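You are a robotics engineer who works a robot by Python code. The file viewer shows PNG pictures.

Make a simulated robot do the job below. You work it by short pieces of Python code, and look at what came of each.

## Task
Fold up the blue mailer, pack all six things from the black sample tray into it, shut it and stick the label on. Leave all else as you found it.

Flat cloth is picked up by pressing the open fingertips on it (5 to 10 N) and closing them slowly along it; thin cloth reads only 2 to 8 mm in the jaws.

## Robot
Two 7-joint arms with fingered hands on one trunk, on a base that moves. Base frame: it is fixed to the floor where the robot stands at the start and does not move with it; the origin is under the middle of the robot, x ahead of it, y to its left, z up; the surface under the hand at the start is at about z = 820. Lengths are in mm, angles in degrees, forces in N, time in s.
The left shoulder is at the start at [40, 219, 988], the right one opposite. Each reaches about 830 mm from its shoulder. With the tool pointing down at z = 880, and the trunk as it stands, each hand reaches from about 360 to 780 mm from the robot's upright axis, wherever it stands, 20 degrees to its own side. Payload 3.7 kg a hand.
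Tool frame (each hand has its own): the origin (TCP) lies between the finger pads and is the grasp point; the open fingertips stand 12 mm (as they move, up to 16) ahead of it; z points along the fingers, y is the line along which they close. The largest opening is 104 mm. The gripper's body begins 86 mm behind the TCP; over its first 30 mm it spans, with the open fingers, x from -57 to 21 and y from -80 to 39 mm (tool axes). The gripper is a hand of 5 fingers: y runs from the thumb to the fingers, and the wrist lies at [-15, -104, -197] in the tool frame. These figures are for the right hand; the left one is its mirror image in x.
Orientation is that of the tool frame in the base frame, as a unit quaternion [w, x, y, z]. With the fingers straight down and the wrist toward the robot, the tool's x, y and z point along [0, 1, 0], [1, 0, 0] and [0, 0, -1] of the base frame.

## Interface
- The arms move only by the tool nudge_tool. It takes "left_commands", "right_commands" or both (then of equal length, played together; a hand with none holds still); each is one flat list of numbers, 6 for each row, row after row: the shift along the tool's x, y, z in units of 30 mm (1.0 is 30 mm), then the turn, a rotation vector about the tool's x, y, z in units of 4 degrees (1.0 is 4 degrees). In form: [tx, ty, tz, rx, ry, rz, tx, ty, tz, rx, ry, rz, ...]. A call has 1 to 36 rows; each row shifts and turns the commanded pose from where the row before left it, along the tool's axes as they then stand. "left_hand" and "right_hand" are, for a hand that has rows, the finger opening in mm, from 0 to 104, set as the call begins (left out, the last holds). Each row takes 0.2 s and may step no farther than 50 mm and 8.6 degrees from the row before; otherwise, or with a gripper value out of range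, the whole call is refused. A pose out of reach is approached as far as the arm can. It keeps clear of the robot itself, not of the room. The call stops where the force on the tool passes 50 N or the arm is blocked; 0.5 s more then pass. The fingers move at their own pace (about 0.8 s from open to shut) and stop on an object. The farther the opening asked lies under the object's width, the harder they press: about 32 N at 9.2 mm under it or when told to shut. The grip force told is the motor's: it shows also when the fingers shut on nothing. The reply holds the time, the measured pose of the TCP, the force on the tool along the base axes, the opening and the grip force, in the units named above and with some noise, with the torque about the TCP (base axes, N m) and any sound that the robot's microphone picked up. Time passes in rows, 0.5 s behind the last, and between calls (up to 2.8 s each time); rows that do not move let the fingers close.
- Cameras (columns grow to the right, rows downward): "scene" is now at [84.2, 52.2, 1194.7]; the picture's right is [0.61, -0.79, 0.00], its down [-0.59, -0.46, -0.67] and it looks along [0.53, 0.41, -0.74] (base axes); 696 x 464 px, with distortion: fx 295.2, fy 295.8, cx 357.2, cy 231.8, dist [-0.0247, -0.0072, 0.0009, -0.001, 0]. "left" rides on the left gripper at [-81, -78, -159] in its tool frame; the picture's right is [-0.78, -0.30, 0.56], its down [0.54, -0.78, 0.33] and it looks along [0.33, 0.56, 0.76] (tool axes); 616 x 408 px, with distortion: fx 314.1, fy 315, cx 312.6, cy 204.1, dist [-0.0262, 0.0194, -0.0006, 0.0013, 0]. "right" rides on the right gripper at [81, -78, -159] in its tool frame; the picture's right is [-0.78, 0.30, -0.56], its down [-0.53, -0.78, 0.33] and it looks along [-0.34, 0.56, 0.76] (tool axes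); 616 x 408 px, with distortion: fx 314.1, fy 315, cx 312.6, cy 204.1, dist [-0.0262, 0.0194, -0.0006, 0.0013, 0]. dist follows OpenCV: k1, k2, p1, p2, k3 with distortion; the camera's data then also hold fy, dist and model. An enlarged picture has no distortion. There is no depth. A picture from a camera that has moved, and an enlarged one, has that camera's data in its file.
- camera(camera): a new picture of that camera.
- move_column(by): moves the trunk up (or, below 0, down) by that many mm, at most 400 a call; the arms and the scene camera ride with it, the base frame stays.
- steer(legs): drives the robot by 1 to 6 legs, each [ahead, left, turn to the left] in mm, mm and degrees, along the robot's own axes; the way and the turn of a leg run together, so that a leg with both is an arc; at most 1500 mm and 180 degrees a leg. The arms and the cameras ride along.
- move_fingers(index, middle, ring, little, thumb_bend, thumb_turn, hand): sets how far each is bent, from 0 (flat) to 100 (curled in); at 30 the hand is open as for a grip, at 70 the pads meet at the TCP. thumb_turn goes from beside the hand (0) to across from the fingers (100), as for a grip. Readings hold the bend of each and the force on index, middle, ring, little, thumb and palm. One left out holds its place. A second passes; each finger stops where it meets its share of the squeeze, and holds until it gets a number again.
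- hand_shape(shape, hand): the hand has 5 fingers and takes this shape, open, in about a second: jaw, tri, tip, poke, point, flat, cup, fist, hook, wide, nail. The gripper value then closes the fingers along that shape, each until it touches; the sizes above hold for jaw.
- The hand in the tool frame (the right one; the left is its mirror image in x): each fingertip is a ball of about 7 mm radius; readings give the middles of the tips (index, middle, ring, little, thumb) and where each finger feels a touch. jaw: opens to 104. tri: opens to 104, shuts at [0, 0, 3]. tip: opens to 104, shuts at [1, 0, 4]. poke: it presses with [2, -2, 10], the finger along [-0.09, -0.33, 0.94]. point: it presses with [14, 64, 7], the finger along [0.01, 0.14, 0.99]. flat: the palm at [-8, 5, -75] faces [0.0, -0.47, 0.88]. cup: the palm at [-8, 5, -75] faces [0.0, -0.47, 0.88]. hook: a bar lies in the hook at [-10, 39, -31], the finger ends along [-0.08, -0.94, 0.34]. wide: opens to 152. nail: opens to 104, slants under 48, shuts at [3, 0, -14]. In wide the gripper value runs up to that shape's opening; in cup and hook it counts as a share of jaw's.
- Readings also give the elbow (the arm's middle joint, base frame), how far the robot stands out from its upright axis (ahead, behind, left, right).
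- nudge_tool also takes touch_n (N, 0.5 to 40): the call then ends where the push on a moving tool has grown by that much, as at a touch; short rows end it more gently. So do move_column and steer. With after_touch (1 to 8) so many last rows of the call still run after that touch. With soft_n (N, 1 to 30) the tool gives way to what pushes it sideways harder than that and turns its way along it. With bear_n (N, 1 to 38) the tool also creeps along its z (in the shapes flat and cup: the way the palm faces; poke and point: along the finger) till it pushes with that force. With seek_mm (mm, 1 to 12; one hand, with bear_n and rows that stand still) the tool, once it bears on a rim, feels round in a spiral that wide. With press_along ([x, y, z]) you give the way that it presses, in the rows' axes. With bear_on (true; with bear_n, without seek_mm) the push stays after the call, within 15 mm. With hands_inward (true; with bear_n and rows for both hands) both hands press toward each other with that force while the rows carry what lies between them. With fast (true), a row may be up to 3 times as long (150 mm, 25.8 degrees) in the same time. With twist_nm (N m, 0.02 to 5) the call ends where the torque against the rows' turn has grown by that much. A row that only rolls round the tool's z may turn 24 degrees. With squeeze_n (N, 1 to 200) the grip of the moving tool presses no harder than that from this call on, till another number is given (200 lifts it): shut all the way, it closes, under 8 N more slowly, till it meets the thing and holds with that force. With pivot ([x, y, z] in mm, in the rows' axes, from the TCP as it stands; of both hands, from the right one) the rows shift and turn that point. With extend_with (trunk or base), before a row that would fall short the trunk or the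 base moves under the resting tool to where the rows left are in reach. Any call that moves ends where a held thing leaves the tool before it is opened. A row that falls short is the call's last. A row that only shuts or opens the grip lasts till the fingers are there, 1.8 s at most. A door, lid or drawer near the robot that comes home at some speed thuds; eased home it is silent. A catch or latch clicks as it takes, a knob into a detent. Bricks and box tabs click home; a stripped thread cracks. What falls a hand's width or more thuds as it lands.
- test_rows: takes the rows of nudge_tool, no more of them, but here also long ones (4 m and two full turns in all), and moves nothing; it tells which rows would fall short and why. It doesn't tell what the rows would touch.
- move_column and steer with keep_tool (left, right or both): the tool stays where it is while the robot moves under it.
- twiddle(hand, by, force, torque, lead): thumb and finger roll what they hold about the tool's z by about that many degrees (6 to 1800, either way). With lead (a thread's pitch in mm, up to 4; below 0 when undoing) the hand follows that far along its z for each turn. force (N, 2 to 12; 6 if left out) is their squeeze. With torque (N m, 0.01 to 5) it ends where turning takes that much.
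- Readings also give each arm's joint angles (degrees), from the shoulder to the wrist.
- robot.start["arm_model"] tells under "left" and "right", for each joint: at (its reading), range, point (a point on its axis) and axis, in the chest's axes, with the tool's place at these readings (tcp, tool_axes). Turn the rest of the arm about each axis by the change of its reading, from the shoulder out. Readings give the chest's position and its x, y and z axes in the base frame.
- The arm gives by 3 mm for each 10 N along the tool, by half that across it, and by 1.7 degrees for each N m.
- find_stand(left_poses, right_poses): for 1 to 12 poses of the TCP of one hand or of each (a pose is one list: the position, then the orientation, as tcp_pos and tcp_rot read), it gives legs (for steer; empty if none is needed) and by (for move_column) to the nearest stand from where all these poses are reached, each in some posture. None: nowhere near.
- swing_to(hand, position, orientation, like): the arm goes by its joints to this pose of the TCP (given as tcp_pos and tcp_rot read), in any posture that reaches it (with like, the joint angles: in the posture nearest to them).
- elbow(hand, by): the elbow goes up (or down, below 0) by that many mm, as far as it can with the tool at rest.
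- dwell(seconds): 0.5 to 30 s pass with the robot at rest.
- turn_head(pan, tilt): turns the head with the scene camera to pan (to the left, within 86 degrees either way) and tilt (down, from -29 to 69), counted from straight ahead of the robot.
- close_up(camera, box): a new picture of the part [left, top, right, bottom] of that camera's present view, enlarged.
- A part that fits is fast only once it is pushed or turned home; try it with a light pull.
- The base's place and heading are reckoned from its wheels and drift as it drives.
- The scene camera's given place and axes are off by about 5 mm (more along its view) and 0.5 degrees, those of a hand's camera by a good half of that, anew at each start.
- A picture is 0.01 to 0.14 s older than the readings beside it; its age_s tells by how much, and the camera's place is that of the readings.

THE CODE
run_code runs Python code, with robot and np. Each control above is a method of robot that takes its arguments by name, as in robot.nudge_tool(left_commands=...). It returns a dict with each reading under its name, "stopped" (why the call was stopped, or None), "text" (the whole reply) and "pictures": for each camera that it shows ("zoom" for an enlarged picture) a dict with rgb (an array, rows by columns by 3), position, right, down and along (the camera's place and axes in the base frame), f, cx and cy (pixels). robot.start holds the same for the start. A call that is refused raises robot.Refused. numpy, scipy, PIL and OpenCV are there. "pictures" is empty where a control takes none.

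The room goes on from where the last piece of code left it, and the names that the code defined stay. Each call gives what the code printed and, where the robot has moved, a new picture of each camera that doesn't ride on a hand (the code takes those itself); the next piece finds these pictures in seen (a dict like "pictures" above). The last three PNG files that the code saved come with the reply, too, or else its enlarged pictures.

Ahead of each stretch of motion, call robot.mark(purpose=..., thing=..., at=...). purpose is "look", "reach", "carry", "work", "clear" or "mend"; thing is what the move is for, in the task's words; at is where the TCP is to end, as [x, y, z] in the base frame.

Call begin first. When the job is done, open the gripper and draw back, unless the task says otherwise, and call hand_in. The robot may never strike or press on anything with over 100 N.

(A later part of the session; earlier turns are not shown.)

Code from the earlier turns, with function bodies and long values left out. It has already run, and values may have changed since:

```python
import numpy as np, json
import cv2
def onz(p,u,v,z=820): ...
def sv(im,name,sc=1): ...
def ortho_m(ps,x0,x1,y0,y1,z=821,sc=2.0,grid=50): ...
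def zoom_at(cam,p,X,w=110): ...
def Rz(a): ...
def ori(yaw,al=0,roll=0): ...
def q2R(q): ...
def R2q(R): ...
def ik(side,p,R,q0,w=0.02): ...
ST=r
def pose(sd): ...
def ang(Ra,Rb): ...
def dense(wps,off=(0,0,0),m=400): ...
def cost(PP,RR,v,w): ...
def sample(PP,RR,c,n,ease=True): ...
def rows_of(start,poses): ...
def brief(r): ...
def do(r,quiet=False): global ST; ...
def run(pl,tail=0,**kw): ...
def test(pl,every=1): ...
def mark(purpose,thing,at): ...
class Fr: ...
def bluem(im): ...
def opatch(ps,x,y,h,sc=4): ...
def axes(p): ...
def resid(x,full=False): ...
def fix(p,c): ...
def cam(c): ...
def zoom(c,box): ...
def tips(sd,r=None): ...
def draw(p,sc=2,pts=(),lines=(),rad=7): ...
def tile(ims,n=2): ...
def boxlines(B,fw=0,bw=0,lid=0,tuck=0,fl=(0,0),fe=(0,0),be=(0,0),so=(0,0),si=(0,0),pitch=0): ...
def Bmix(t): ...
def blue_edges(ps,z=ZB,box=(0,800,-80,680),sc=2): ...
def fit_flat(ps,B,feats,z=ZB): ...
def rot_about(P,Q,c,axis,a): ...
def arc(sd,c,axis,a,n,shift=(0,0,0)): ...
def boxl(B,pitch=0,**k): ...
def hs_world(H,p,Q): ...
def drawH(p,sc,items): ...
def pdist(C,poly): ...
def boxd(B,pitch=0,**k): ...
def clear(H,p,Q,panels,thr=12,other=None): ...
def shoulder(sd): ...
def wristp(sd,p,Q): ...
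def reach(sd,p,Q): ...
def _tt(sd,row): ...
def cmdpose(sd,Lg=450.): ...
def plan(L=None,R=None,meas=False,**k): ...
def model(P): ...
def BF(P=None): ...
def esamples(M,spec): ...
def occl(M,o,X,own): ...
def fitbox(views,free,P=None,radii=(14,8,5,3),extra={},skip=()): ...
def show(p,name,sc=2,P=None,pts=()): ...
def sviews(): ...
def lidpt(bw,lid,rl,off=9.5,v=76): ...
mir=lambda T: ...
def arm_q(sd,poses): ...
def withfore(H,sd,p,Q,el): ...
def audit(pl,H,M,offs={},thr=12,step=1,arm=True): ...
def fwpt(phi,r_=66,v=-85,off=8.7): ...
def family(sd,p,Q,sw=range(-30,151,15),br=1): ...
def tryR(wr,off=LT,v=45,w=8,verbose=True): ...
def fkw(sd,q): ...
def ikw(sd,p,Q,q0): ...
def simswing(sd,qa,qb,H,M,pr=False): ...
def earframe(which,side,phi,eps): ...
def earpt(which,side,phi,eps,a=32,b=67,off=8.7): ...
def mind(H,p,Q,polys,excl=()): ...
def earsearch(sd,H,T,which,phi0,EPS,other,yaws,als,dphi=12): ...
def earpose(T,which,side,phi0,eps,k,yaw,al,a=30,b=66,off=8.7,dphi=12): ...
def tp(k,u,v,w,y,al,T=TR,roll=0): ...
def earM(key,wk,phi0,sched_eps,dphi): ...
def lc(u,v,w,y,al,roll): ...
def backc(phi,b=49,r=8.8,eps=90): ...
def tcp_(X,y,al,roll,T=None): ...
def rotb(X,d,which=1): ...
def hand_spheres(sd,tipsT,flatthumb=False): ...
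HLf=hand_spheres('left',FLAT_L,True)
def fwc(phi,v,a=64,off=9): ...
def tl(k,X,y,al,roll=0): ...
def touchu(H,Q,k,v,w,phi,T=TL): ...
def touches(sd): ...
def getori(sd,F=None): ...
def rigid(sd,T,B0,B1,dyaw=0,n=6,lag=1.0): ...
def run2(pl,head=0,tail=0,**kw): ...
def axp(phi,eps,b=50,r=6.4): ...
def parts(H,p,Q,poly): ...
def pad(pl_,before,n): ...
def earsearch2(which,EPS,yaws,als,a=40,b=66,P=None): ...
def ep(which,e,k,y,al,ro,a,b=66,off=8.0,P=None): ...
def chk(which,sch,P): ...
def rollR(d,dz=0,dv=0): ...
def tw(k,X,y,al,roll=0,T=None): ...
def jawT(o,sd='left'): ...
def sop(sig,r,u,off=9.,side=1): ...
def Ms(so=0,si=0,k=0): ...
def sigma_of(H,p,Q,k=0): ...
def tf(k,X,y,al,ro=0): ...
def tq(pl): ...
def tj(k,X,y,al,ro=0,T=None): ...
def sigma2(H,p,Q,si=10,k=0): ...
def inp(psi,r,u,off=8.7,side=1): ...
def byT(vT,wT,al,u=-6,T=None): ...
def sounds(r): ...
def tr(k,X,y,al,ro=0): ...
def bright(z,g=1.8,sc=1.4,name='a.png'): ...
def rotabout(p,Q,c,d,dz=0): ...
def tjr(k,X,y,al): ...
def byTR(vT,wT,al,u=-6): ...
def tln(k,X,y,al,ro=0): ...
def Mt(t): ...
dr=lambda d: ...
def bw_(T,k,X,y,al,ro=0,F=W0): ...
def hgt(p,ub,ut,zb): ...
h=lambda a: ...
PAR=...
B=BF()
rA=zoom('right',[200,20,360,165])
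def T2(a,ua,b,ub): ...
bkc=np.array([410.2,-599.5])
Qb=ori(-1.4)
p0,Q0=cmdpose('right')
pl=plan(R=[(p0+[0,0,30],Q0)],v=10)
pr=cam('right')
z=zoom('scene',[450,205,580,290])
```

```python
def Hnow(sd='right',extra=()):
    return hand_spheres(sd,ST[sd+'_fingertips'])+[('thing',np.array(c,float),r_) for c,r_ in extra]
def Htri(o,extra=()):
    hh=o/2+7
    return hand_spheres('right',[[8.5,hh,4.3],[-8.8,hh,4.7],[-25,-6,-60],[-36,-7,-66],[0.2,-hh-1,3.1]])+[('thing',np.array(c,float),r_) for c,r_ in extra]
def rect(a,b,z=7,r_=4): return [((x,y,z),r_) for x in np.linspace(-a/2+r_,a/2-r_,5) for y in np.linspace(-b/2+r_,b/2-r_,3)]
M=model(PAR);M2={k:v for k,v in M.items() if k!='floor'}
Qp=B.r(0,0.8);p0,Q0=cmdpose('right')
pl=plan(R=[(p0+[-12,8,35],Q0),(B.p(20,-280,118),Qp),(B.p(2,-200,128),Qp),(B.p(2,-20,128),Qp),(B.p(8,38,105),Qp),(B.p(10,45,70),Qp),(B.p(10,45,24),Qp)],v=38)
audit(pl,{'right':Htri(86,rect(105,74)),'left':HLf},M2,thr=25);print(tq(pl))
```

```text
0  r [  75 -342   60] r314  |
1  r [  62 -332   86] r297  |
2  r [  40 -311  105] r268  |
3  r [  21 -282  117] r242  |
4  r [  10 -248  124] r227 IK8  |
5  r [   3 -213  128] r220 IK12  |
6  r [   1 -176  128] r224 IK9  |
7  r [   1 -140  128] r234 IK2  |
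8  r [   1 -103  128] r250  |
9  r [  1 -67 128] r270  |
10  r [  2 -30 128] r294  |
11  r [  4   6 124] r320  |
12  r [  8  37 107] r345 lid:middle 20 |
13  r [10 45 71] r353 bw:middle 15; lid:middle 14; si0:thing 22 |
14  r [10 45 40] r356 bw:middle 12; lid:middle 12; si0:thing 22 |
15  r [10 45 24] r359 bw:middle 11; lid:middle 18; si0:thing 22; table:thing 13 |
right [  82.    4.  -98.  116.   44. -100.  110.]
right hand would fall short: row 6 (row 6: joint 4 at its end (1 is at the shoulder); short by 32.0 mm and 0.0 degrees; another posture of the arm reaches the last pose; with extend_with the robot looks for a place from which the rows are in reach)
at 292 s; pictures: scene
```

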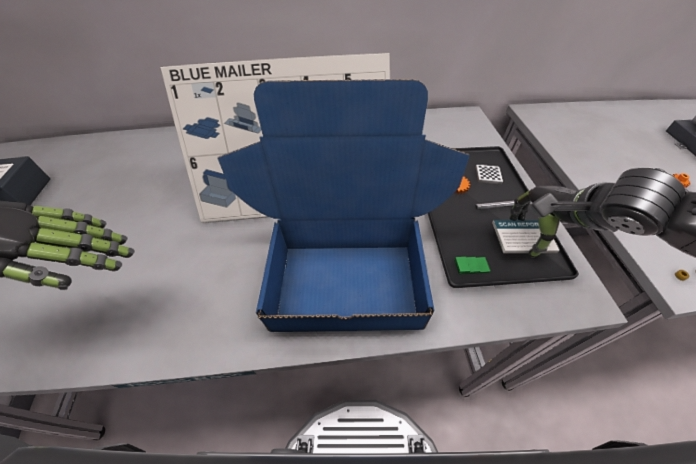

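```python
pl=plan(R=[(p0+[-3,4,30],Rz(3)@Q0),(B.p(42,-300,112),B.r(24,.8)),(B.p(18,-215,128),B.r(52,.8)),(B.p(4,-100,128),B.r(76,.8)),(B.p(0,10,122),B.r(88,.8)),(B.p(2,42,90),B.r(90,.8)),(B.p(2,44,24),B.r(90,.8))],v=38,w=7)
audit(pl,{'right':Htri(84,rect(105,74)),'left':HLf},M2,thr=25);print(tq(pl))
```

```text
0  r [  79 -343   61] r318  |
1  r [  73 -337   83] r315  |
2  r [  61 -325   97] r307  |
3  r [  48 -310  108] r298  |
4  r [  39 -293  114] r294  |
5  r [  32 -275  120] r293  |
6  r [  26 -254  125] r292  |
7  r [  21 -231  127] r293 fl1:middle 20 |
8  r [  17 -207  128] r295  |
9  r [  12 -175  128] r297 fl1:thing 17 |
10  r [   7 -142  128] r303 fl1:thing 23 |
11  r [   4 -108  128] r314  |
12  r [  3 -72 128] r326  |
13  r [  1 -35 126] r340  |
14  r [  0   2 123] r359  |
15  r [  1  33 107] r376  |
16  r [ 2 43 72] r383 be0:middle 20; so0:middle 19; si0:middle 13 |
17  r [ 2 44 41] r386 fe0:middle 24; be0:middle 14; so0:middle 16; si0:middle 9 |
18  r [ 2 44 24] r389 fe0:middle 23; be0:middle 13; so0:middle 15; si0:middle 9; table:thing 13 |
right [ 75.  23. -87. 109.  81. -55.  -7.]
every row is in reach
at 292 s; pictures: scene
```

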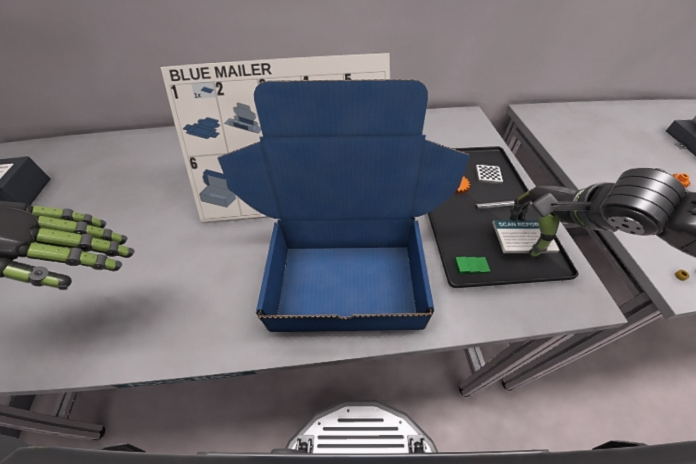

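```python
mark('carry','scan report booklet',B.p(2,44,14))
r=run(pl)
if not r['stopped']:
    pl=plan(R=[(B.p(2,44,9),B.r(90,.8))],v=2.5,ease=False);r=run(pl,touch_n=1.5)
print(B.inv(pose('right')[0]),touches('right'))
pr=cam('right');sv(pr['rgb'],'r.png',2)
```

```text
t 296.4 stopped: None
  l [271.1, 141.1, 981.5] F [0.4, 1.0, 0.3] open 96.1 ff [0.0, 0.0, 0.0, 0.1, 0.0, 0.1] q [129, 104, -105, 116, 116, -98, -50]
  r [343.4, -210.9, 845.6] F [-0.8, -0.2, 0.1] open 68.5 ff [5.1, 4.3, 0.0, 0.1, 8.6, 0.1] q [75, 24, -86, 110, 81, -55, -8]
  # right joints allow a turn about the tool's z of: [160.0, -170.0]
t 298.1 stopped: stopped in row 6 (right hand): the force on the tool changed by as much as was asked; the commanded pose now lies on the row's line, as far along as the tool got
  l [271.0, 141.1, 981.4] F [0.1, -0.9, -0.1] open 96.1 ff [0.0, 0.0, 0.1, 0.1, 0.0, 0.1] q [129, 104, -105, 116, 116, -98, -50]
  r [344.1, -210.0, 836.4] F [-0.6, -0.2, -0.4] open 68.3 ff [4.9, 4.2, 0.0, 0.1, 9.0, 0.0] q [75, 24, -87, 109, 81, -54, -8]
  # right joints allow a turn about the tool's z of: [160.0, -170.0]
  # stopped in row 6 (right hand): the force on the tool changed by as much as was asked; the commanded pose now lies on the row's line, as far along as the tool got
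[ 2.9417296  43.60653776 16.4       ] [[-5.5, 79.1, 13.5], [10.5, 79.3, 12.6], None, None, [1.4, 5.4, 10.4]]
at 298 s; pictures: scene, r.png
```

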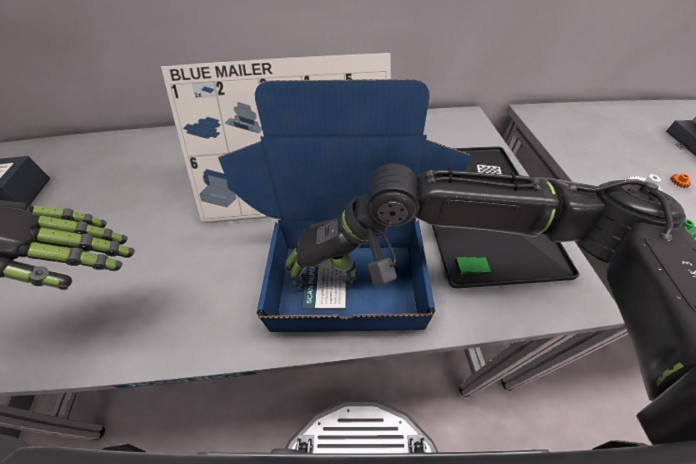

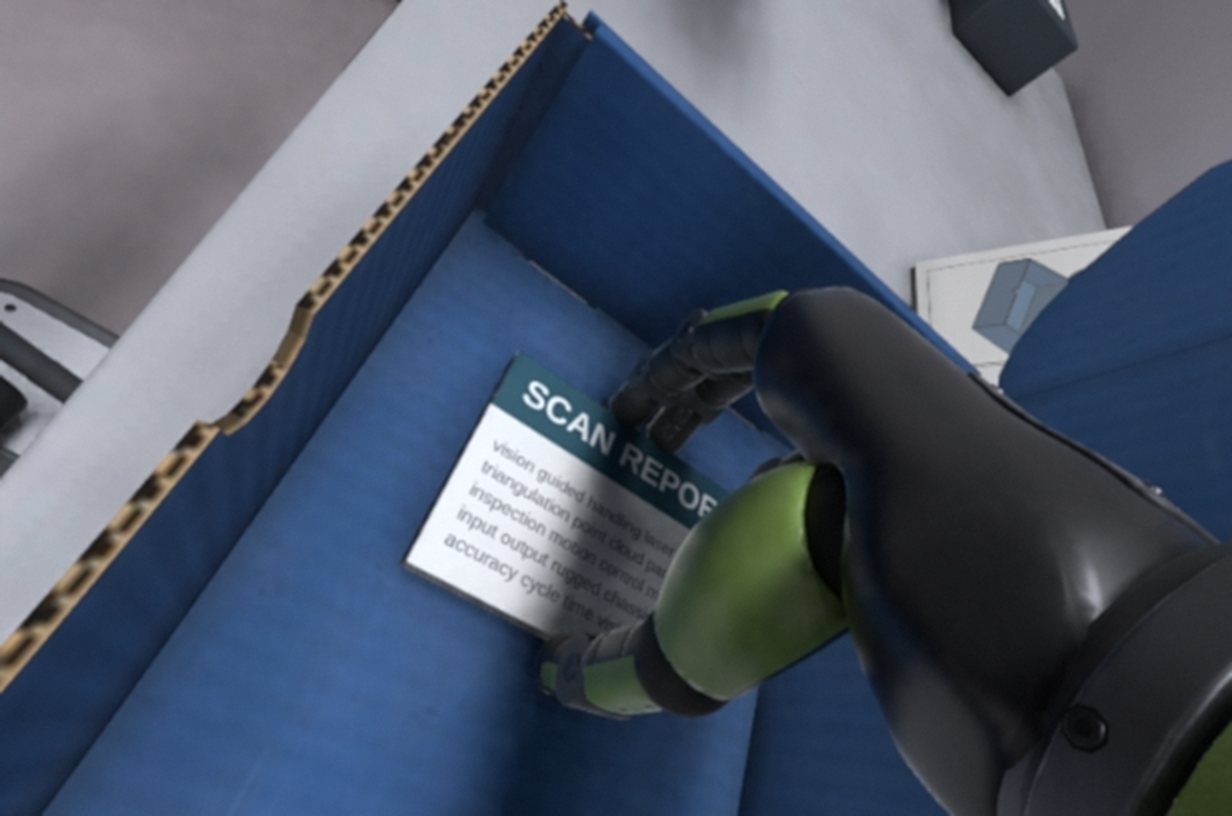

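```python
CARD=np.array([[500,64,820],[535,-360,820],[535+95,-360+8,1105],[500+95,64+8,1105]],float)
M2['card']=CARD
gear=np.array([591.5,-518.5]);Qg=ori(62,.8)
p0,Q0=cmdpose('right')
pl=plan(R=[(p0+[0,0,25],Q0),(B.p(0,34,90),B.r(90,.8)),(B.p(0,-10,120),B.r(88,.8)),(B.p(2,-120,122),B.r(82,.8)),(B.p(15,-225,112),B.r(76,.8)),(B.p(90,-285,92),B.r(70,.8)),(np.r_[gear+[-50,-12],892],ori(64,.8)),(np.r_[gear,868],Qg),(np.r_[gear,852],Qg)],v=42,w=7)
audit(pl,{'right':Htri(84),'left':HLf},M2,thr=25);print(tq(pl))
```

```text
0  r [ 2 44 34] r386 fe0:middle 23; be0:middle 13; so0:middle 15; si0:middle 9; table:thumb 22 |
1  r [ 1 41 69] r379 be0:middle 21; so0:middle 21; si0:middle 14 |
2  r [  0  22 105] r368  |
3  r [  0 -15 120] r351  |
4  r [  1 -57 121] r336  |
5  r [  1 -98 122] r326  |
6  r [   3 -140  122] r322  |
7  r [   7 -181  118] r325 so1:index 23; si1:index 25 |
8  r [  14 -221  113] r335  |
9  r [  35 -256  105] r361  |
10  r [  68 -280   97] r396  |
11  r [ 108 -284   89] r430  |
12  r [ 148 -280   83] r465  |
13  r [ 189 -275   77] r499  |
14  r [ 229 -267   67] r533  |
15  r [ 258 -258   51] r559  |
16  r [ 258 -258   32] r561 table:middle 21 |
right [ 77.  37. -75.  55. 108. -65. -55.]
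every row is in reach
at 298 s; pictures: scene
```

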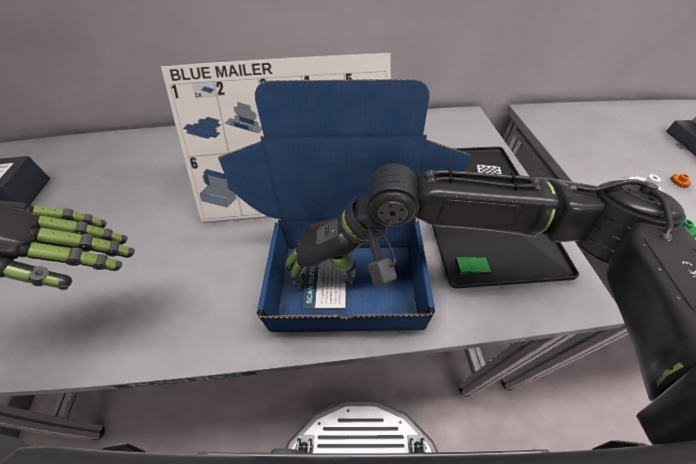

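```python
mark('reach','orange gear',[*gear,835])
r=run2(pl,head=2,right_hand=82)
pr=cam('right');z=zoom_at('right',pr,np.r_[gear,830],260);sv(z['rgb'],'r.png',2)
print(ST['right_fingertips'])
def tipsW(sd='right'):
    p,Q=pose(sd);return np.array([p+Q@np.array(t) for t in ST[sd+'_fingertips']])
print(np.round(tipsW(),1))
im=ortho_m([z],520,700,-610,-430,z=832.5,sc=4,grid=20);sv(im,'o.png')
```

```text
t 303.1 stopped: None
  l [271.1, 140.8, 981.6] F [-0.5, -0.7, 0.4] open 96.1 ff [0.1, 0.1, 0.0, 0.0, 0.0, 0.1] q [129, 104, -105, 116, 116, -98, -50]
  r [591.5, -520.1, 852.2] F [0.5, -0.5, -0.6] open 82.0 ff [0.1, 0.0, 0.0, 0.1, 0.1, 0.0] q [76, 37, -73, 54, 106, -66, -55]
  # right joints allow a turn about the tool's z of: [170.0, -20.0]
[[9.1, 48.1, 3.6], [-8.6, 48.0, 3.7], [-24.4, -7.3, -56.0], [-36.1, -8.3, -61.9], [0.0, -48.9, 3.8]]
[[ 606.2 -473.3  849.4]
 [ 621.7 -481.8  849.3]
 [ 609.3 -538.9  908. ]
 [ 619.1 -545.4  913.9]
 [ 568.5 -563.2  847.6]]
at 303 s; pictures: scene, r.png, o.png
```

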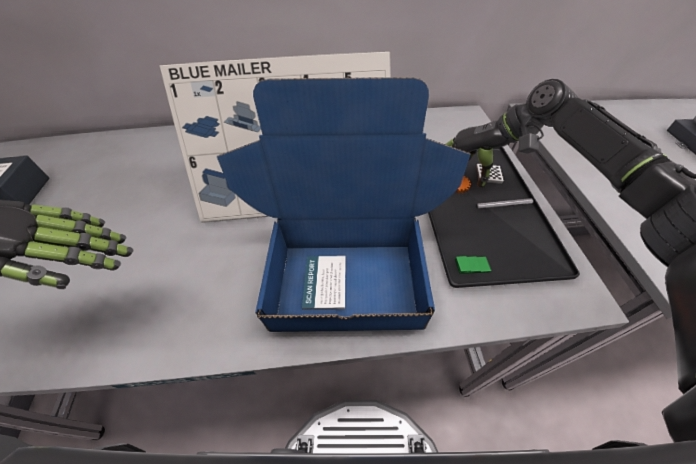

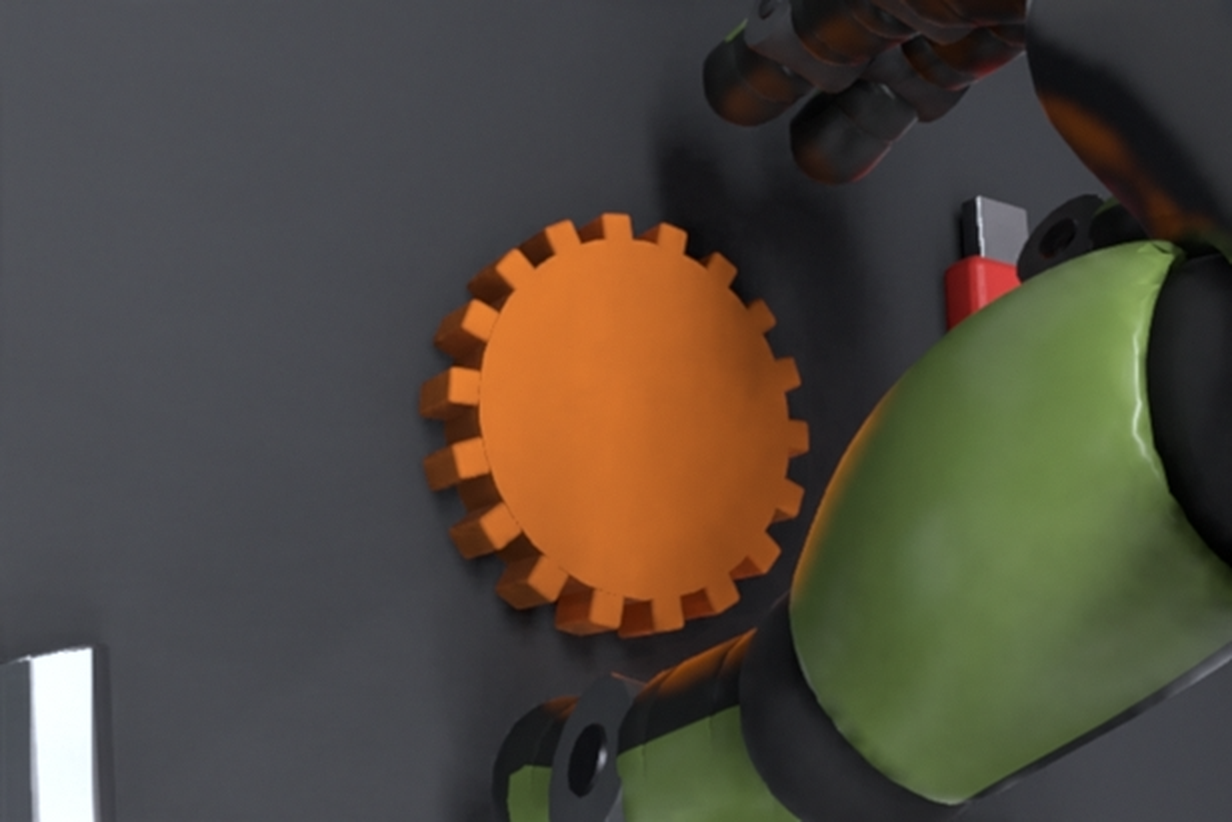

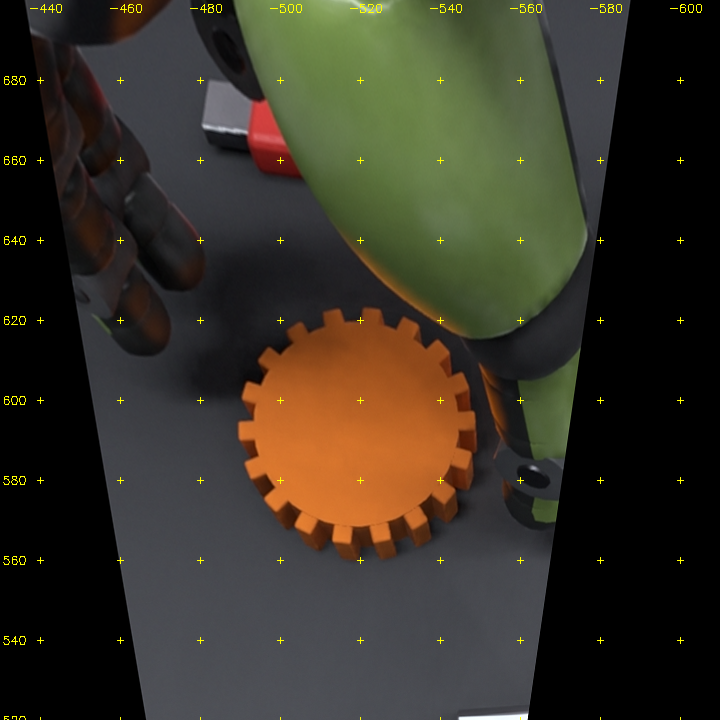

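```python
def grab(c,Q,sq=9,zlo=830):
    pl=plan(R=[(np.r_[c,843],Q),(np.r_[c,zlo],Q)],v=4,ease=False);r=run(pl,touch_n=1.5)
    r=do(robot.nudge_tool(right_commands=[0.]*6*3,right_hand=0,squeeze_n=sq,bear_n=2))
    print(ST['right_fingertips'],ST.get('right_touch'));return r
gear=np.array([593.8,-518.8])
r=grab(gear,ori(62,0))
p0,Q0=cmdpose('right')
pl=plan(R=[(p0+[0,0,22],Q0),(p0+[-40,-8,55],Q0),(B.p(95,-280,92),B.r(68)),(B.p(18,-225,116),B.r(74)),(B.p(10,-130,124),B.r(80)),(B.p(16,-66,112),B.r(84)),(B.p(20,-57,75),B.r(85)),(B.p(20,-57,24),B.r(85))],v=40,w=7)
audit(pl,{'right':Htri(66,rect(56,56)),'left':HLf},M2,thr=22);print(tq(pl))
```

```text
t 304.9 stopped: stopped in row 6 (right hand): the force on the tool changed by as much as was asked; the commanded pose now lies on the row's line, as far along as the tool got
  l [271.5, 140.9, 981.4] F [0.5, -0.6, -0.9] open 96.1 ff [0.0, 0.1, 0.0, 0.1, 0.0, 0.1] q [129, 104, -105, 116, 116, -98, -50]
  r [594.3, -518.3, 835.9] F [0.5, -0.4, 0.5] open 82.0 ff [0.1, 0.1, 0.1, 0.1, 0.0, 0.0] q [75, 36, -73, 52, 106, -66, -56]
  # right joints allow a turn about the tool's z of: [170.0, -20.0]
  # stopped in row 6 (right hand): the force on the tool changed by as much as was asked; the commanded pose now lies on the row's line, as far along as the tool got
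t 307.4 stopped: None
  l [271.3, 141.0, 981.4] F [-0.2, -0.4, 0.4] open 96.1 ff [0.0, 0.1, 0.0, 0.1, 0.0, 0.1] q [129, 104, -105, 116, 116, -98, -50]
  r [594.8, -518.7, 836.1] F [0.7, 0.3, 2.5] open 49.2 ff [5.0, 5.0, 0.1, 0.0, 10.3, 0.0] q [75, 36, -72, 52, 106, -66, -56]
  # right joints allow a turn about the tool's z of: [170.0, -20.0]
[[9.3, 31.1, 4.0], [-7.5, 29.3, 3.8], [-25.2, -7.2, -61.6], [-36.0, -6.4, -68.0], [0.0, -37.9, 3.0]] [[8.4, 26.2, 4.4], [-8.0, 25.3, 6.2], None, None, [-0.5, -33.2, 3.7]]
0  r [ 261 -259   32] r564 table:middle 21 |
1  r [ 245 -263   58] r547  |
2  r [ 211 -269   73] r516  |
3  r [ 173 -274   80] r483  |
4  r [ 135 -278   85] r450  |
5  r [  98 -280   91] r417  |
6  r [  62 -271  101] r385  |
7  r [  32 -249  110] r353  |
8  r [  17 -215  118] r335  |
9  r [  13 -177  122] r329  |
10  r [  10 -139  124] r328  |
11  r [  11 -101  122] r334  |
12  r [ 16 -65 111] r349 si1:thumb 20 |
13  r [ 20 -57  74] r356 lid:palm 17; be1:thumb 18; so1:thumb 20; si1:thumb 14 |
14  r [ 20 -57  41] r359 bw:little 21; lid:palm 14; be1:thumb 18; so1:thumb 20; si1:thumb 13 |
15  r [ 20 -57  24] r362 bw:little 17; lid:palm 12; be1:thumb 16; so1:thumb 18; si1:thumb 11; table:middle 12 |
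right [ 72.  41. -82. 115.  85. -57. -15.]
every row is in reach
at 307 s; pictures: scene
```

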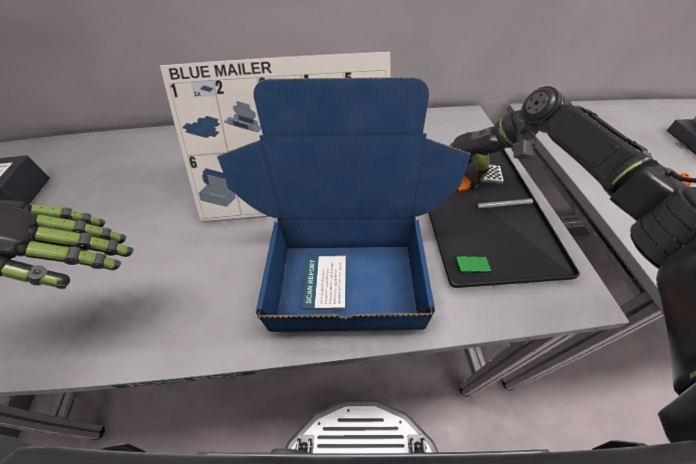

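```python
pl=plan(R=[(p0+[0,0,22],Q0),(p0+[-40,-8,55],Q0),(B.p(95,-280,92),B.r(68)),(B.p(18,-225,116),B.r(74)),(B.p(10,-130,124),B.r(80)),(B.p(16,-64,112),B.r(84)),(B.p(20,-54,75),B.r(85)),(B.p(20,-54,23),B.r(85))],v=40,w=7)
mark('carry','orange gear',B.p(20,-54,15))
r=run(pl)
if not r['stopped']:
    pl=plan(R=[(B.p(20,-54,9),B.r(85))],v=2.5,ease=False);r=run(pl,touch_n=1.5)
print(B.inv(pose('right')[0]),touches('right'))
pr=cam('right');sv(pr['rgb'],'r.png',2)
tc=np.array([onz(rA,*h(u),831) for u in((679,568),(877,753),(973,608),(794,431))]);print(np.round(tc,1),tc.mean(0),np.degrees(np.arctan2(*(tc[3]-tc[0]+tc[2]-tc[1])[1::-1])))
```

```text
t 311.2 stopped: None
  l [271.1, 141.0, 981.8] F [0.3, 0.2, -0.4] open 96.1 ff [0.1, 0.1, 0.1, 0.0, 0.1, 0.0] q [130, 104, -104, 115, 116, -98, -50]
  r [360.8, -309.6, 844.5] F [-0.5, -0.8, -1.4] open 49.2 ff [4.7, 4.1, 0.0, 0.0, 8.7, 0.0] q [72, 40, -82, 115, 86, -57, -15]
  # right joints allow a turn about the tool's z of: [160.0, -170.0]
t 313.0 stopped: stopped in row 6 (right hand): the force on the tool changed by as much as was asked; the commanded pose now lies on the row's line, as far along as the tool got
  l [270.9, 141.0, 981.5] F [-1.4, 0.0, 0.3] open 96.1 ff [0.0, 0.1, 0.0, 0.0, 0.1, 0.1] q [129, 104, -104, 115, 116, -98, -50]
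  r [359.6, -308.6, 835.1] F [0.6, 0.8, 0.4] open 49.2 ff [5.0, 4.9, 0.0, 0.1, 9.2, 0.1] q [71, 40, -82, 115, 85, -56, -15]
  # right joints allow a turn about the tool's z of: [160.0, -170.0]
  # stopped in row 6 (right hand): the force on the tool changed by as much as was asked; the commanded pose now lies on the row's line, as far along as the tool got
[ 21.05374707 -54.54724375  15.1       ] [[14.9, -27.7, 11.3], [31.2, -29.5, 10.2], None, None, [17.7, -85.5, 12.5]]
[[ 601.8 -575.1  831. ]
 [ 592.8 -629.5  831. ]
 [ 647.8 -639.6  831. ]
 [ 657.2 -584.7  831. ]] [ 624.90435588 -607.23568626  831.        ] -10.109361281862288
at 313 s; pictures: scene, r.png
```

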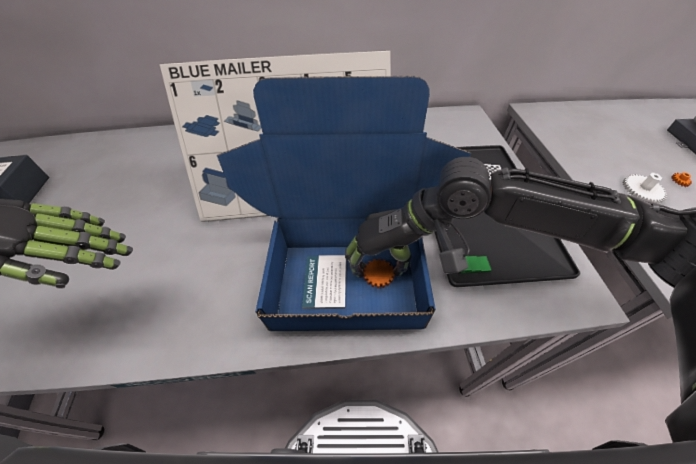

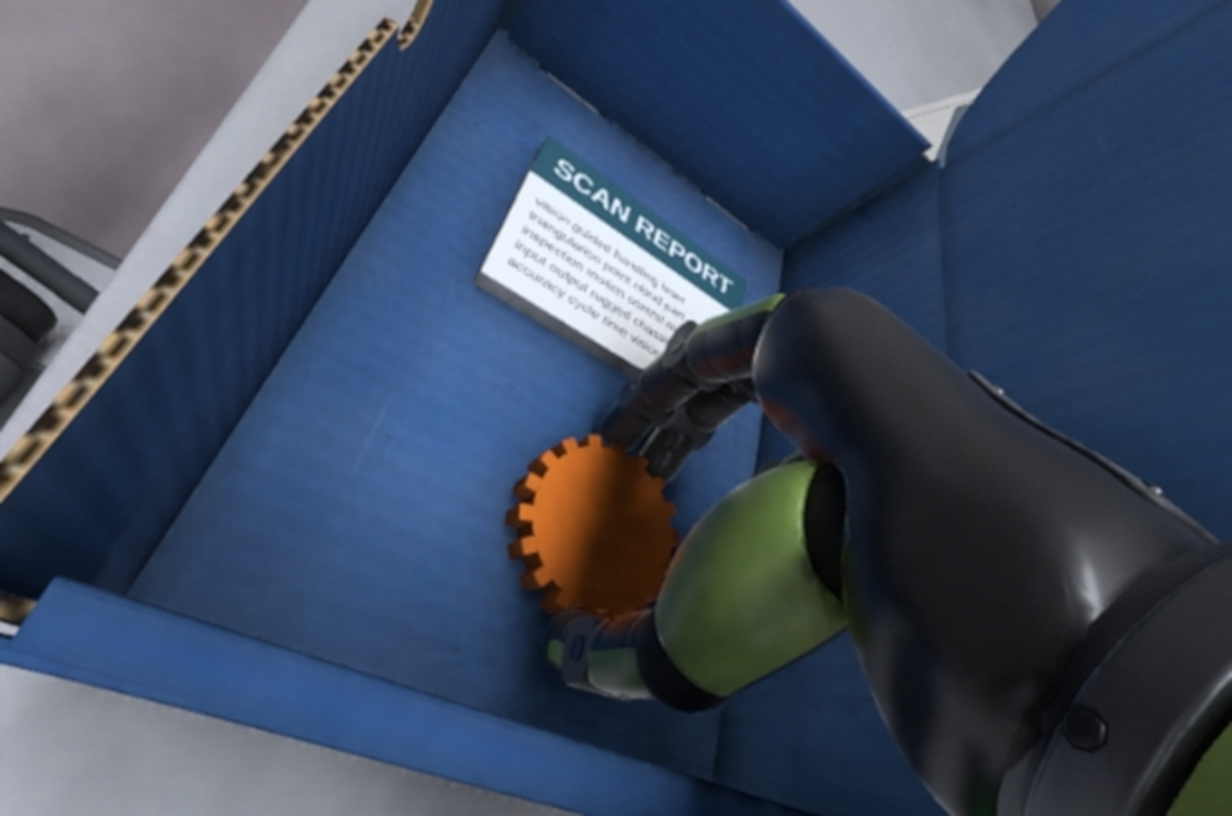

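```python
tile=np.array([625.5,-607.2]);Qt=ori(-10,0)
p0,Q0=cmdpose('right')
pl=plan(R=[(p0+[0,0,25],Q0),(B.p(18,-56,85),B.r(84)),(B.p(12,-85,120),B.r(80)),(B.p(14,-190,122),B.r(64)),(B.p(45,-285,108),B.r(44)),(B.p(150,-335,88),B.r(18)),(np.r_[tile+[-35,2],885],ori(-4)),(np.r_[tile,866],Qt),(np.r_[tile,850],Qt)],v=42,w=7.5)
audit(pl,{'right':Htri(72),'left':HLf},M2,thr=22);t=tq(pl);print(t)
```

```text
0  r [ 20 -54  33] r360 bw:little 18; lid:palm 13; be1:thumb 18; so1:thumb 20; si1:thumb 14; table:middle 21 |
1  r [ 19 -55  69] r354 lid:palm 17; be1:thumb 17; so1:thumb 20; si1:thumb 13 |
2  r [ 15 -67 108] r342 so1:thumb 18; si1:thumb 15 |
3  r [  12 -104  121] r326  |
4  r [  13 -146  122] r314  |
5  r [  14 -188  122] r308  |
6  r [  20 -227  119] r309  |
7  r [  33 -265  113] r319  |
8  r [  50 -291  107] r330  |
9  r [  76 -309  101] r348  |
10  r [ 109 -324   95] r373  |
11  r [ 144 -334   89] r398  |
12  r [ 183 -339   82] r426  |
13  r [ 224 -343   75] r459  |
14  r [ 263 -345   64] r493  |
15  r [ 294 -346   48] r522  |
16  r [ 295 -346   30] r524 table:middle 18 |
right [ 77.  44. -79.  70.  58. -59.  39.]
every row is in reach
at 313 s; pictures: scene
```

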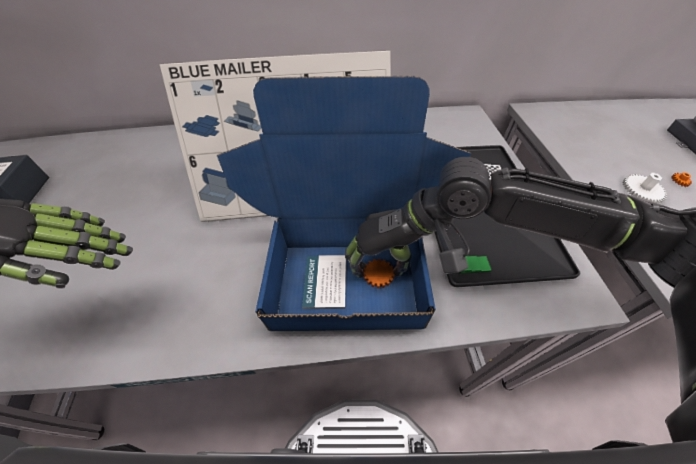

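```python
mark('reach','checkered tile',[*tile,835])
r=run2(pl,head=2,right_hand=72)
def look(c,z,w=260,ext=70):
    pr=cam('right');zz=zoom_at('right',pr,np.r_[c,z],w);c0=np.round(np.array(c)/10)*10
    im=ortho_m([zz],c0[0]-ext,c0[0]+ext,c0[1]-ext,c0[1]+ext,z=z,sc=6,grid=10)
    for t in tipsW()[[0,1,4]]: cv2.circle(im,(int((c0[1]+ext-t[1])*6),int((c0[0]+ext-t[0])*6)),42,(255,0,0),1)
    sv(im,'o.png');return zz
zz=look(tile,831)
```

```text
t 318.4 stopped: None
  l [271.4, 140.7, 981.5] F [-0.9, 0.1, 0.1] open 96.1 ff [0.1, 0.0, 0.0, 0.0, 0.0, 0.1] q [130, 104, -104, 115, 117, -98, -50]
  r [623.6, -607.5, 850.4] F [0.4, -0.4, 1.5] open 73.6 ff [0.1, 0.0, 0.0, 0.1, 0.0, 0.1] q [77, 44, -77, 70, 58, -60, 39]
  # right joints allow a turn about the tool's z of: [80.0, -60.0]
at 318 s; pictures: scene, o.png
```

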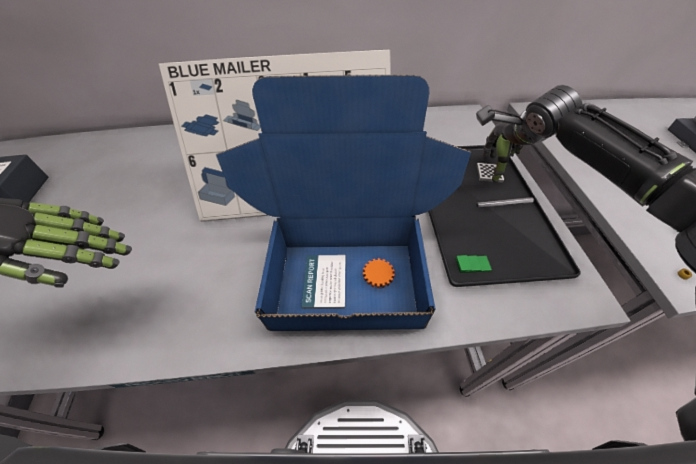

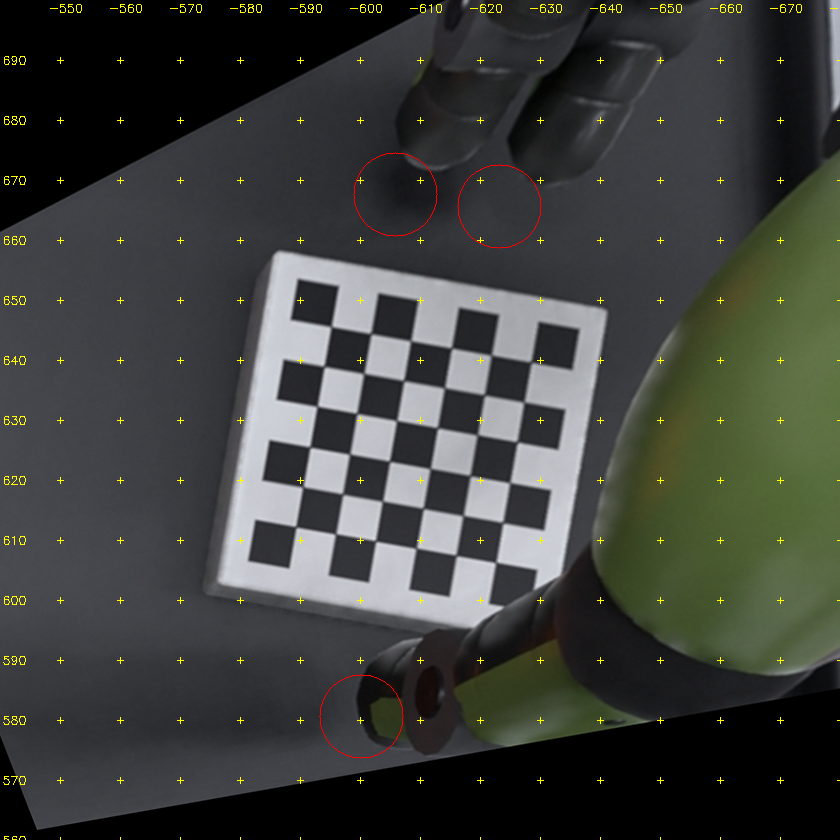

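```python
ps=cam('scene');zg=zoom_at('scene',ps,B.p(20,-57,12),90)
im=zg['rgb'].astype(int);m=(im[...,0]>150)&(im[...,2]<90)&(im[...,1]>70);vv,uu=np.nonzero(m);gc=B.inv(onz(zg,uu.mean(),vv.mean(),831));print('gear',gc)
r=grab(np.array([626,-608.7]),ori(-10,0.3))
ok=45<ST['right_grip_width']<58
if ok:
    T=np.array(ST['right_fingertips']);oy=(T[0,1]+T[1,1])/4+T[4,1]/2;print('offset',oy)
    tgt=np.array([gc[0],gc[1]-oy])
    p0,Q0=cmdpose('right')
    pl=plan(R=[(p0+[0,0,22],Q0),(p0+[-40,4,55],ori(-3)),(B.p(150,-335,88),B.r(20)),(B.p(45,-285,108),B.r(46)),(B.p(14,-190,124),B.r(66)),(B.p(13,-90,122),B.r(83)),(B.p(*tgt,85),B.r(89)),(B.p(*tgt,32),B.r(90))],v=40,w=7)
    audit(pl,{'right':Htri(66,rect(55,55)),'left':HLf},M2,thr=18);print(tq(pl))
```

```text
gear [ 18.61219549 -58.04307865  11.        ]
t 319.9 stopped: stopped in row 5 (right hand): the force on the tool changed by as much as was asked; the commanded pose now lies on the row's line, as far along as the tool got
  l [271.3, 140.7, 981.5] F [-0.7, -0.9, -1.4] open 96.1 ff [0.0, 0.0, 0.1, 0.0, 0.0, 0.0] q [130, 104, -104, 115, 117, -98, -50]
  r [626.3, -608.5, 836.6] F [-0.1, -0.3, 0.9] open 73.5 ff [0.0, 0.4, 0.0, 0.0, 0.2, 0.0] q [75, 44, -77, 69, 56, -58, 39]
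  # right joints allow a turn about the tool's z of: [80.0, -60.0]
  # stopped in row 5 (right hand): the force on the tool changed by as much as was asked; the commanded pose now lies on the row's line, as far along as the tool got
t 321.6 stopped: None
  l [271.1, 140.9, 981.5] F [0.0, 0.6, -0.3] open 96.1 ff [0.1, 0.0, 0.0, 0.0, 0.1, 0.0] q [130, 104, -104, 115, 117, -98, -50]
  r [626.2, -608.3, 836.5] F [0.4, 0.1, 2.6] open 50.3 ff [4.3, 5.1, 0.1, 0.1, 9.5, 0.1] q [75, 43, -77, 69, 56, -58, 39]
  # right joints allow a turn about the tool's z of: [80.0, -60.0]
[[9.1, 28.2, 3.9], [-7.6, 29.1, 3.8], [-24.6, -6.9, -58.4], [-34.6, -8.1, -65.6], [0.1, -37.1, 3.1]] [[9.1, 24.3, 4.3], [-8.5, 25.1, 6.1], None, None, [1.0, -33.7, 3.7]]
offset -4.225000000000001
0  r [ 295 -348   33] r523  |
1  r [ 277 -346   59] r505  |
2  r [ 242 -344   74] r475  |
3  r [ 207 -341   80] r447  |
4  r [ 171 -338   85] r419  |
5  r [ 138 -333   90] r396  |
6  r [ 105 -323   96] r373  |
7  r [  74 -308  101] r350  |
8  r [  50 -290  106] r334  |
9  r [  34 -266  113] r323  |
10  r [  21 -231  120] r313  |
11  r [  14 -194  124] r311  |
12  r [  13 -154  124] r318  |
13  r [  13 -114  123] r330  |
14  r [ 14 -76 116] r346  |
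15  r [ 19 -54  85] r361 si1:thumb 17 |
16  r [ 19 -54  50] r365 lid:palm 17; si1:thumb 16 |
17  r [ 19 -54  32] r367 lid:palm 15; fl1:wrist 16; si1:thumb 14 |
right [ 72.  39. -79. 114.  90. -60. -21.]
every row is in reach
at 322 s; pictures: scene, 1447_zoom.png
```

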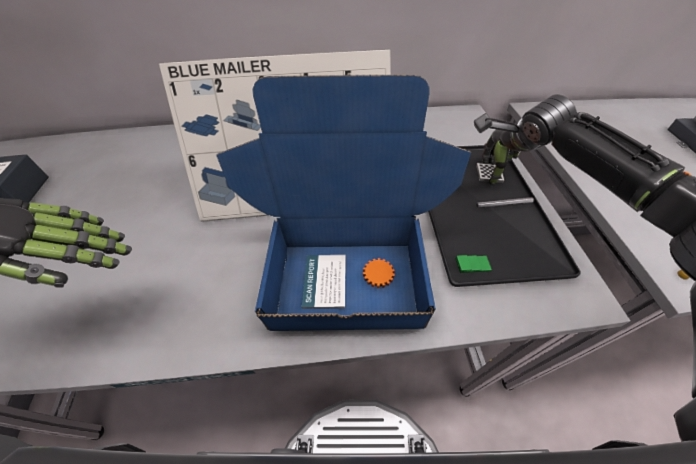

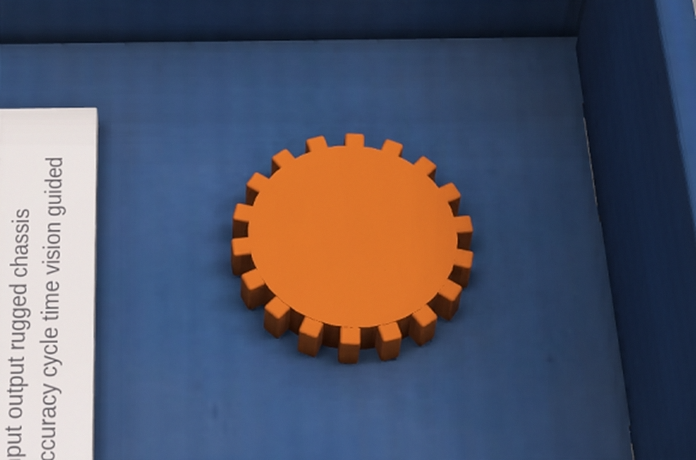

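```python
mark('carry','checkered tile',B.p(*tgt,24))
r=run(pl)
if not r['stopped']:
    pl=plan(R=[(B.p(*tgt,18),B.r(90))],v=2.5,ease=False);r=run(pl,touch_n=1.5)
print(B.inv(pose('right')[0]),touches('right'))
pr=cam('right');sv(pr['rgb'],'r.png',2)
usb=np.array([669.8,-512.5]);Qu=ori(-8.5,0.3)
p0,Q0=cmdpose('right')
plA=plan(R=[(p0+[0,0,25],Q0),(B.p(17,-56,88),B.r(88)),(B.p(12,-85,120),B.r(83)),(B.p(14,-190,122),B.r(66)),(B.p(45,-280,108),B.r(46)),(B.p(150,-305,90),B.r(22)),(np.r_[usb+[-60,-14],888],ori(-1)),(np.r_[usb,868],Qu),(np.r_[usb,850],Qu)],v=42,w=7.5)
audit(plA,{'right':Htri(70),'left':HLf},M2,thr=22);t=tq(plA);print(t)
```

```text
t 326.4 stopped: None
  l [271.0, 141.1, 981.5] F [0.6, -0.3, 0.5] open 96.1 ff [0.1, 0.0, 0.0, 0.1, 0.0, 0.1] q [129, 104, -104, 115, 116, -98, -50]
  r [354.1, -309.7, 853.2] F [-0.1, 0.5, -0.7] open 49.6 ff [5.0, 4.4, 0.0, 0.0, 9.2, 0.1] q [71, 40, -78, 114, 89, -61, -21]
  # right joints allow a turn about the tool's z of: [160.0, -170.0]
t 327.8 stopped: stopped in row 5 (right hand): the force on the tool changed by as much as was asked; the commanded pose now lies on the row's line, as far along as the tool got
  l [270.9, 141.0, 981.5] F [-0.1, 0.2, 0.1] open 96.1 ff [0.1, 0.1, 0.0, 0.0, 0.1, 0.0] q [129, 104, -104, 115, 116, -98, -50]
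  r [357.7, -309.5, 845.8] F [-1.6, 1.1, -0.5] open 49.7 ff [4.5, 4.7, 0.1, 0.0, 9.4, 0.1] q [70, 39, -78, 114, 89, -60, -22]
  # right joints allow a turn about the tool's z of: [160.0, -170.0]
  # stopped in row 5 (right hand): the force on the tool changed by as much as was asked; the commanded pose now lies on the row's line, as far along as the tool got
[ 19.17830847 -55.49736482  25.8       ] [[10.1, -31.0, 21.5], [28.1, -30.8, 22.8], None, None, [18.9, -87.7, 23.3]]
0  r [ 19 -54  43] r366 lid:palm 16; be1:thumb 19; fl1:wrist 18; so1:thumb 21; si1:thumb 15 |
1  r [ 18 -55  78] r360 lid:palm 20; be1:thumb 18; so1:thumb 20; si1:thumb 14 |
2  r [ 13 -72 114] r345 so1:thumb 21; si1:thumb 19 |
3  r [  12 -111  121] r329  |
4  r [  13 -152  122] r317  |
5  r [  14 -192  122] r311  |
6  r [  21 -231  119] r313  |
7  r [  34 -266  112] r323  |
8  r [  51 -284  106] r332  |
9  r [  80 -296  101] r350  |
10  r [ 117 -303   95] r375  |
11  r [ 153 -305   89] r399  |
12  r [ 193 -297   83] r427  |
13  r [ 231 -283   77] r456  |
14  r [ 269 -268   70] r488  |
15  r [ 307 -258   62] r524  |
16  r [ 337 -250   48] r552  |
17  r [ 337 -250   30] r554 table:middle 19 |
right [ 78.  27. -77.  58.  53. -61.  41.]
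every row is in reach
at 328 s; pictures: scene, r.png
```

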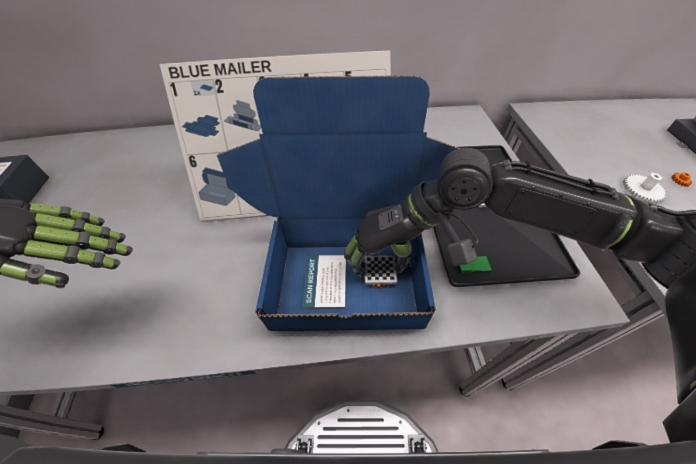

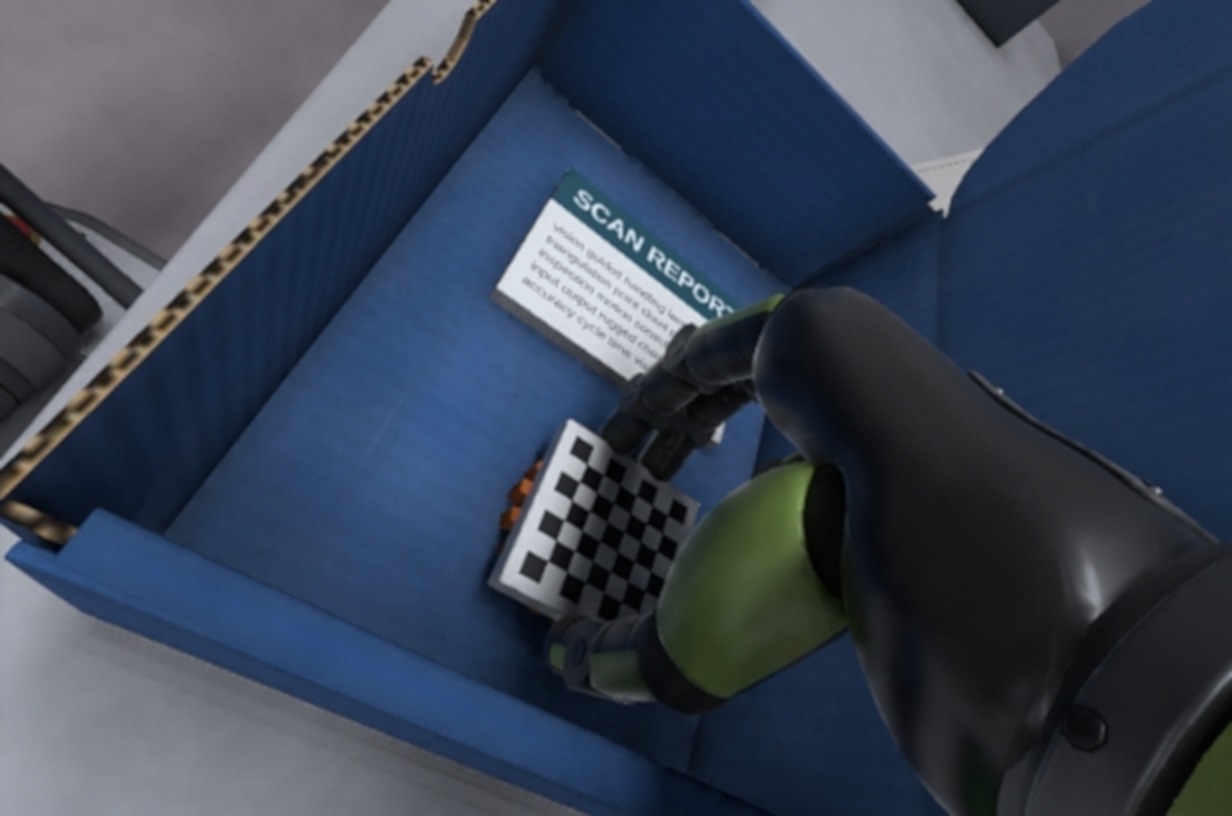

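```python
mark('reach','red USB stick',[*usb,835])
r=run2(plA,head=2,right_hand=72)
zz=look(usb,831)
```

```text
t 333.0 stopped: None
  l [271.2, 141.0, 981.6] F [-0.1, 0.1, -0.3] open 96.1 ff [0.1, 0.0, 0.1, 0.0, 0.0, 0.0] q [130, 104, -104, 115, 116, -98, -50]
  r [673.1, -511.6, 849.5] F [0.3, 0.3, 0.2] open 72.9 ff [0.0, 0.0, 0.1, 0.0, 0.0, 0.1] q [77, 27, -74, 56, 52, -61, 40]
  # right joints allow a turn about the tool's z of: [60.0, -50.0]
at 333 s; pictures: scene, o.png
```

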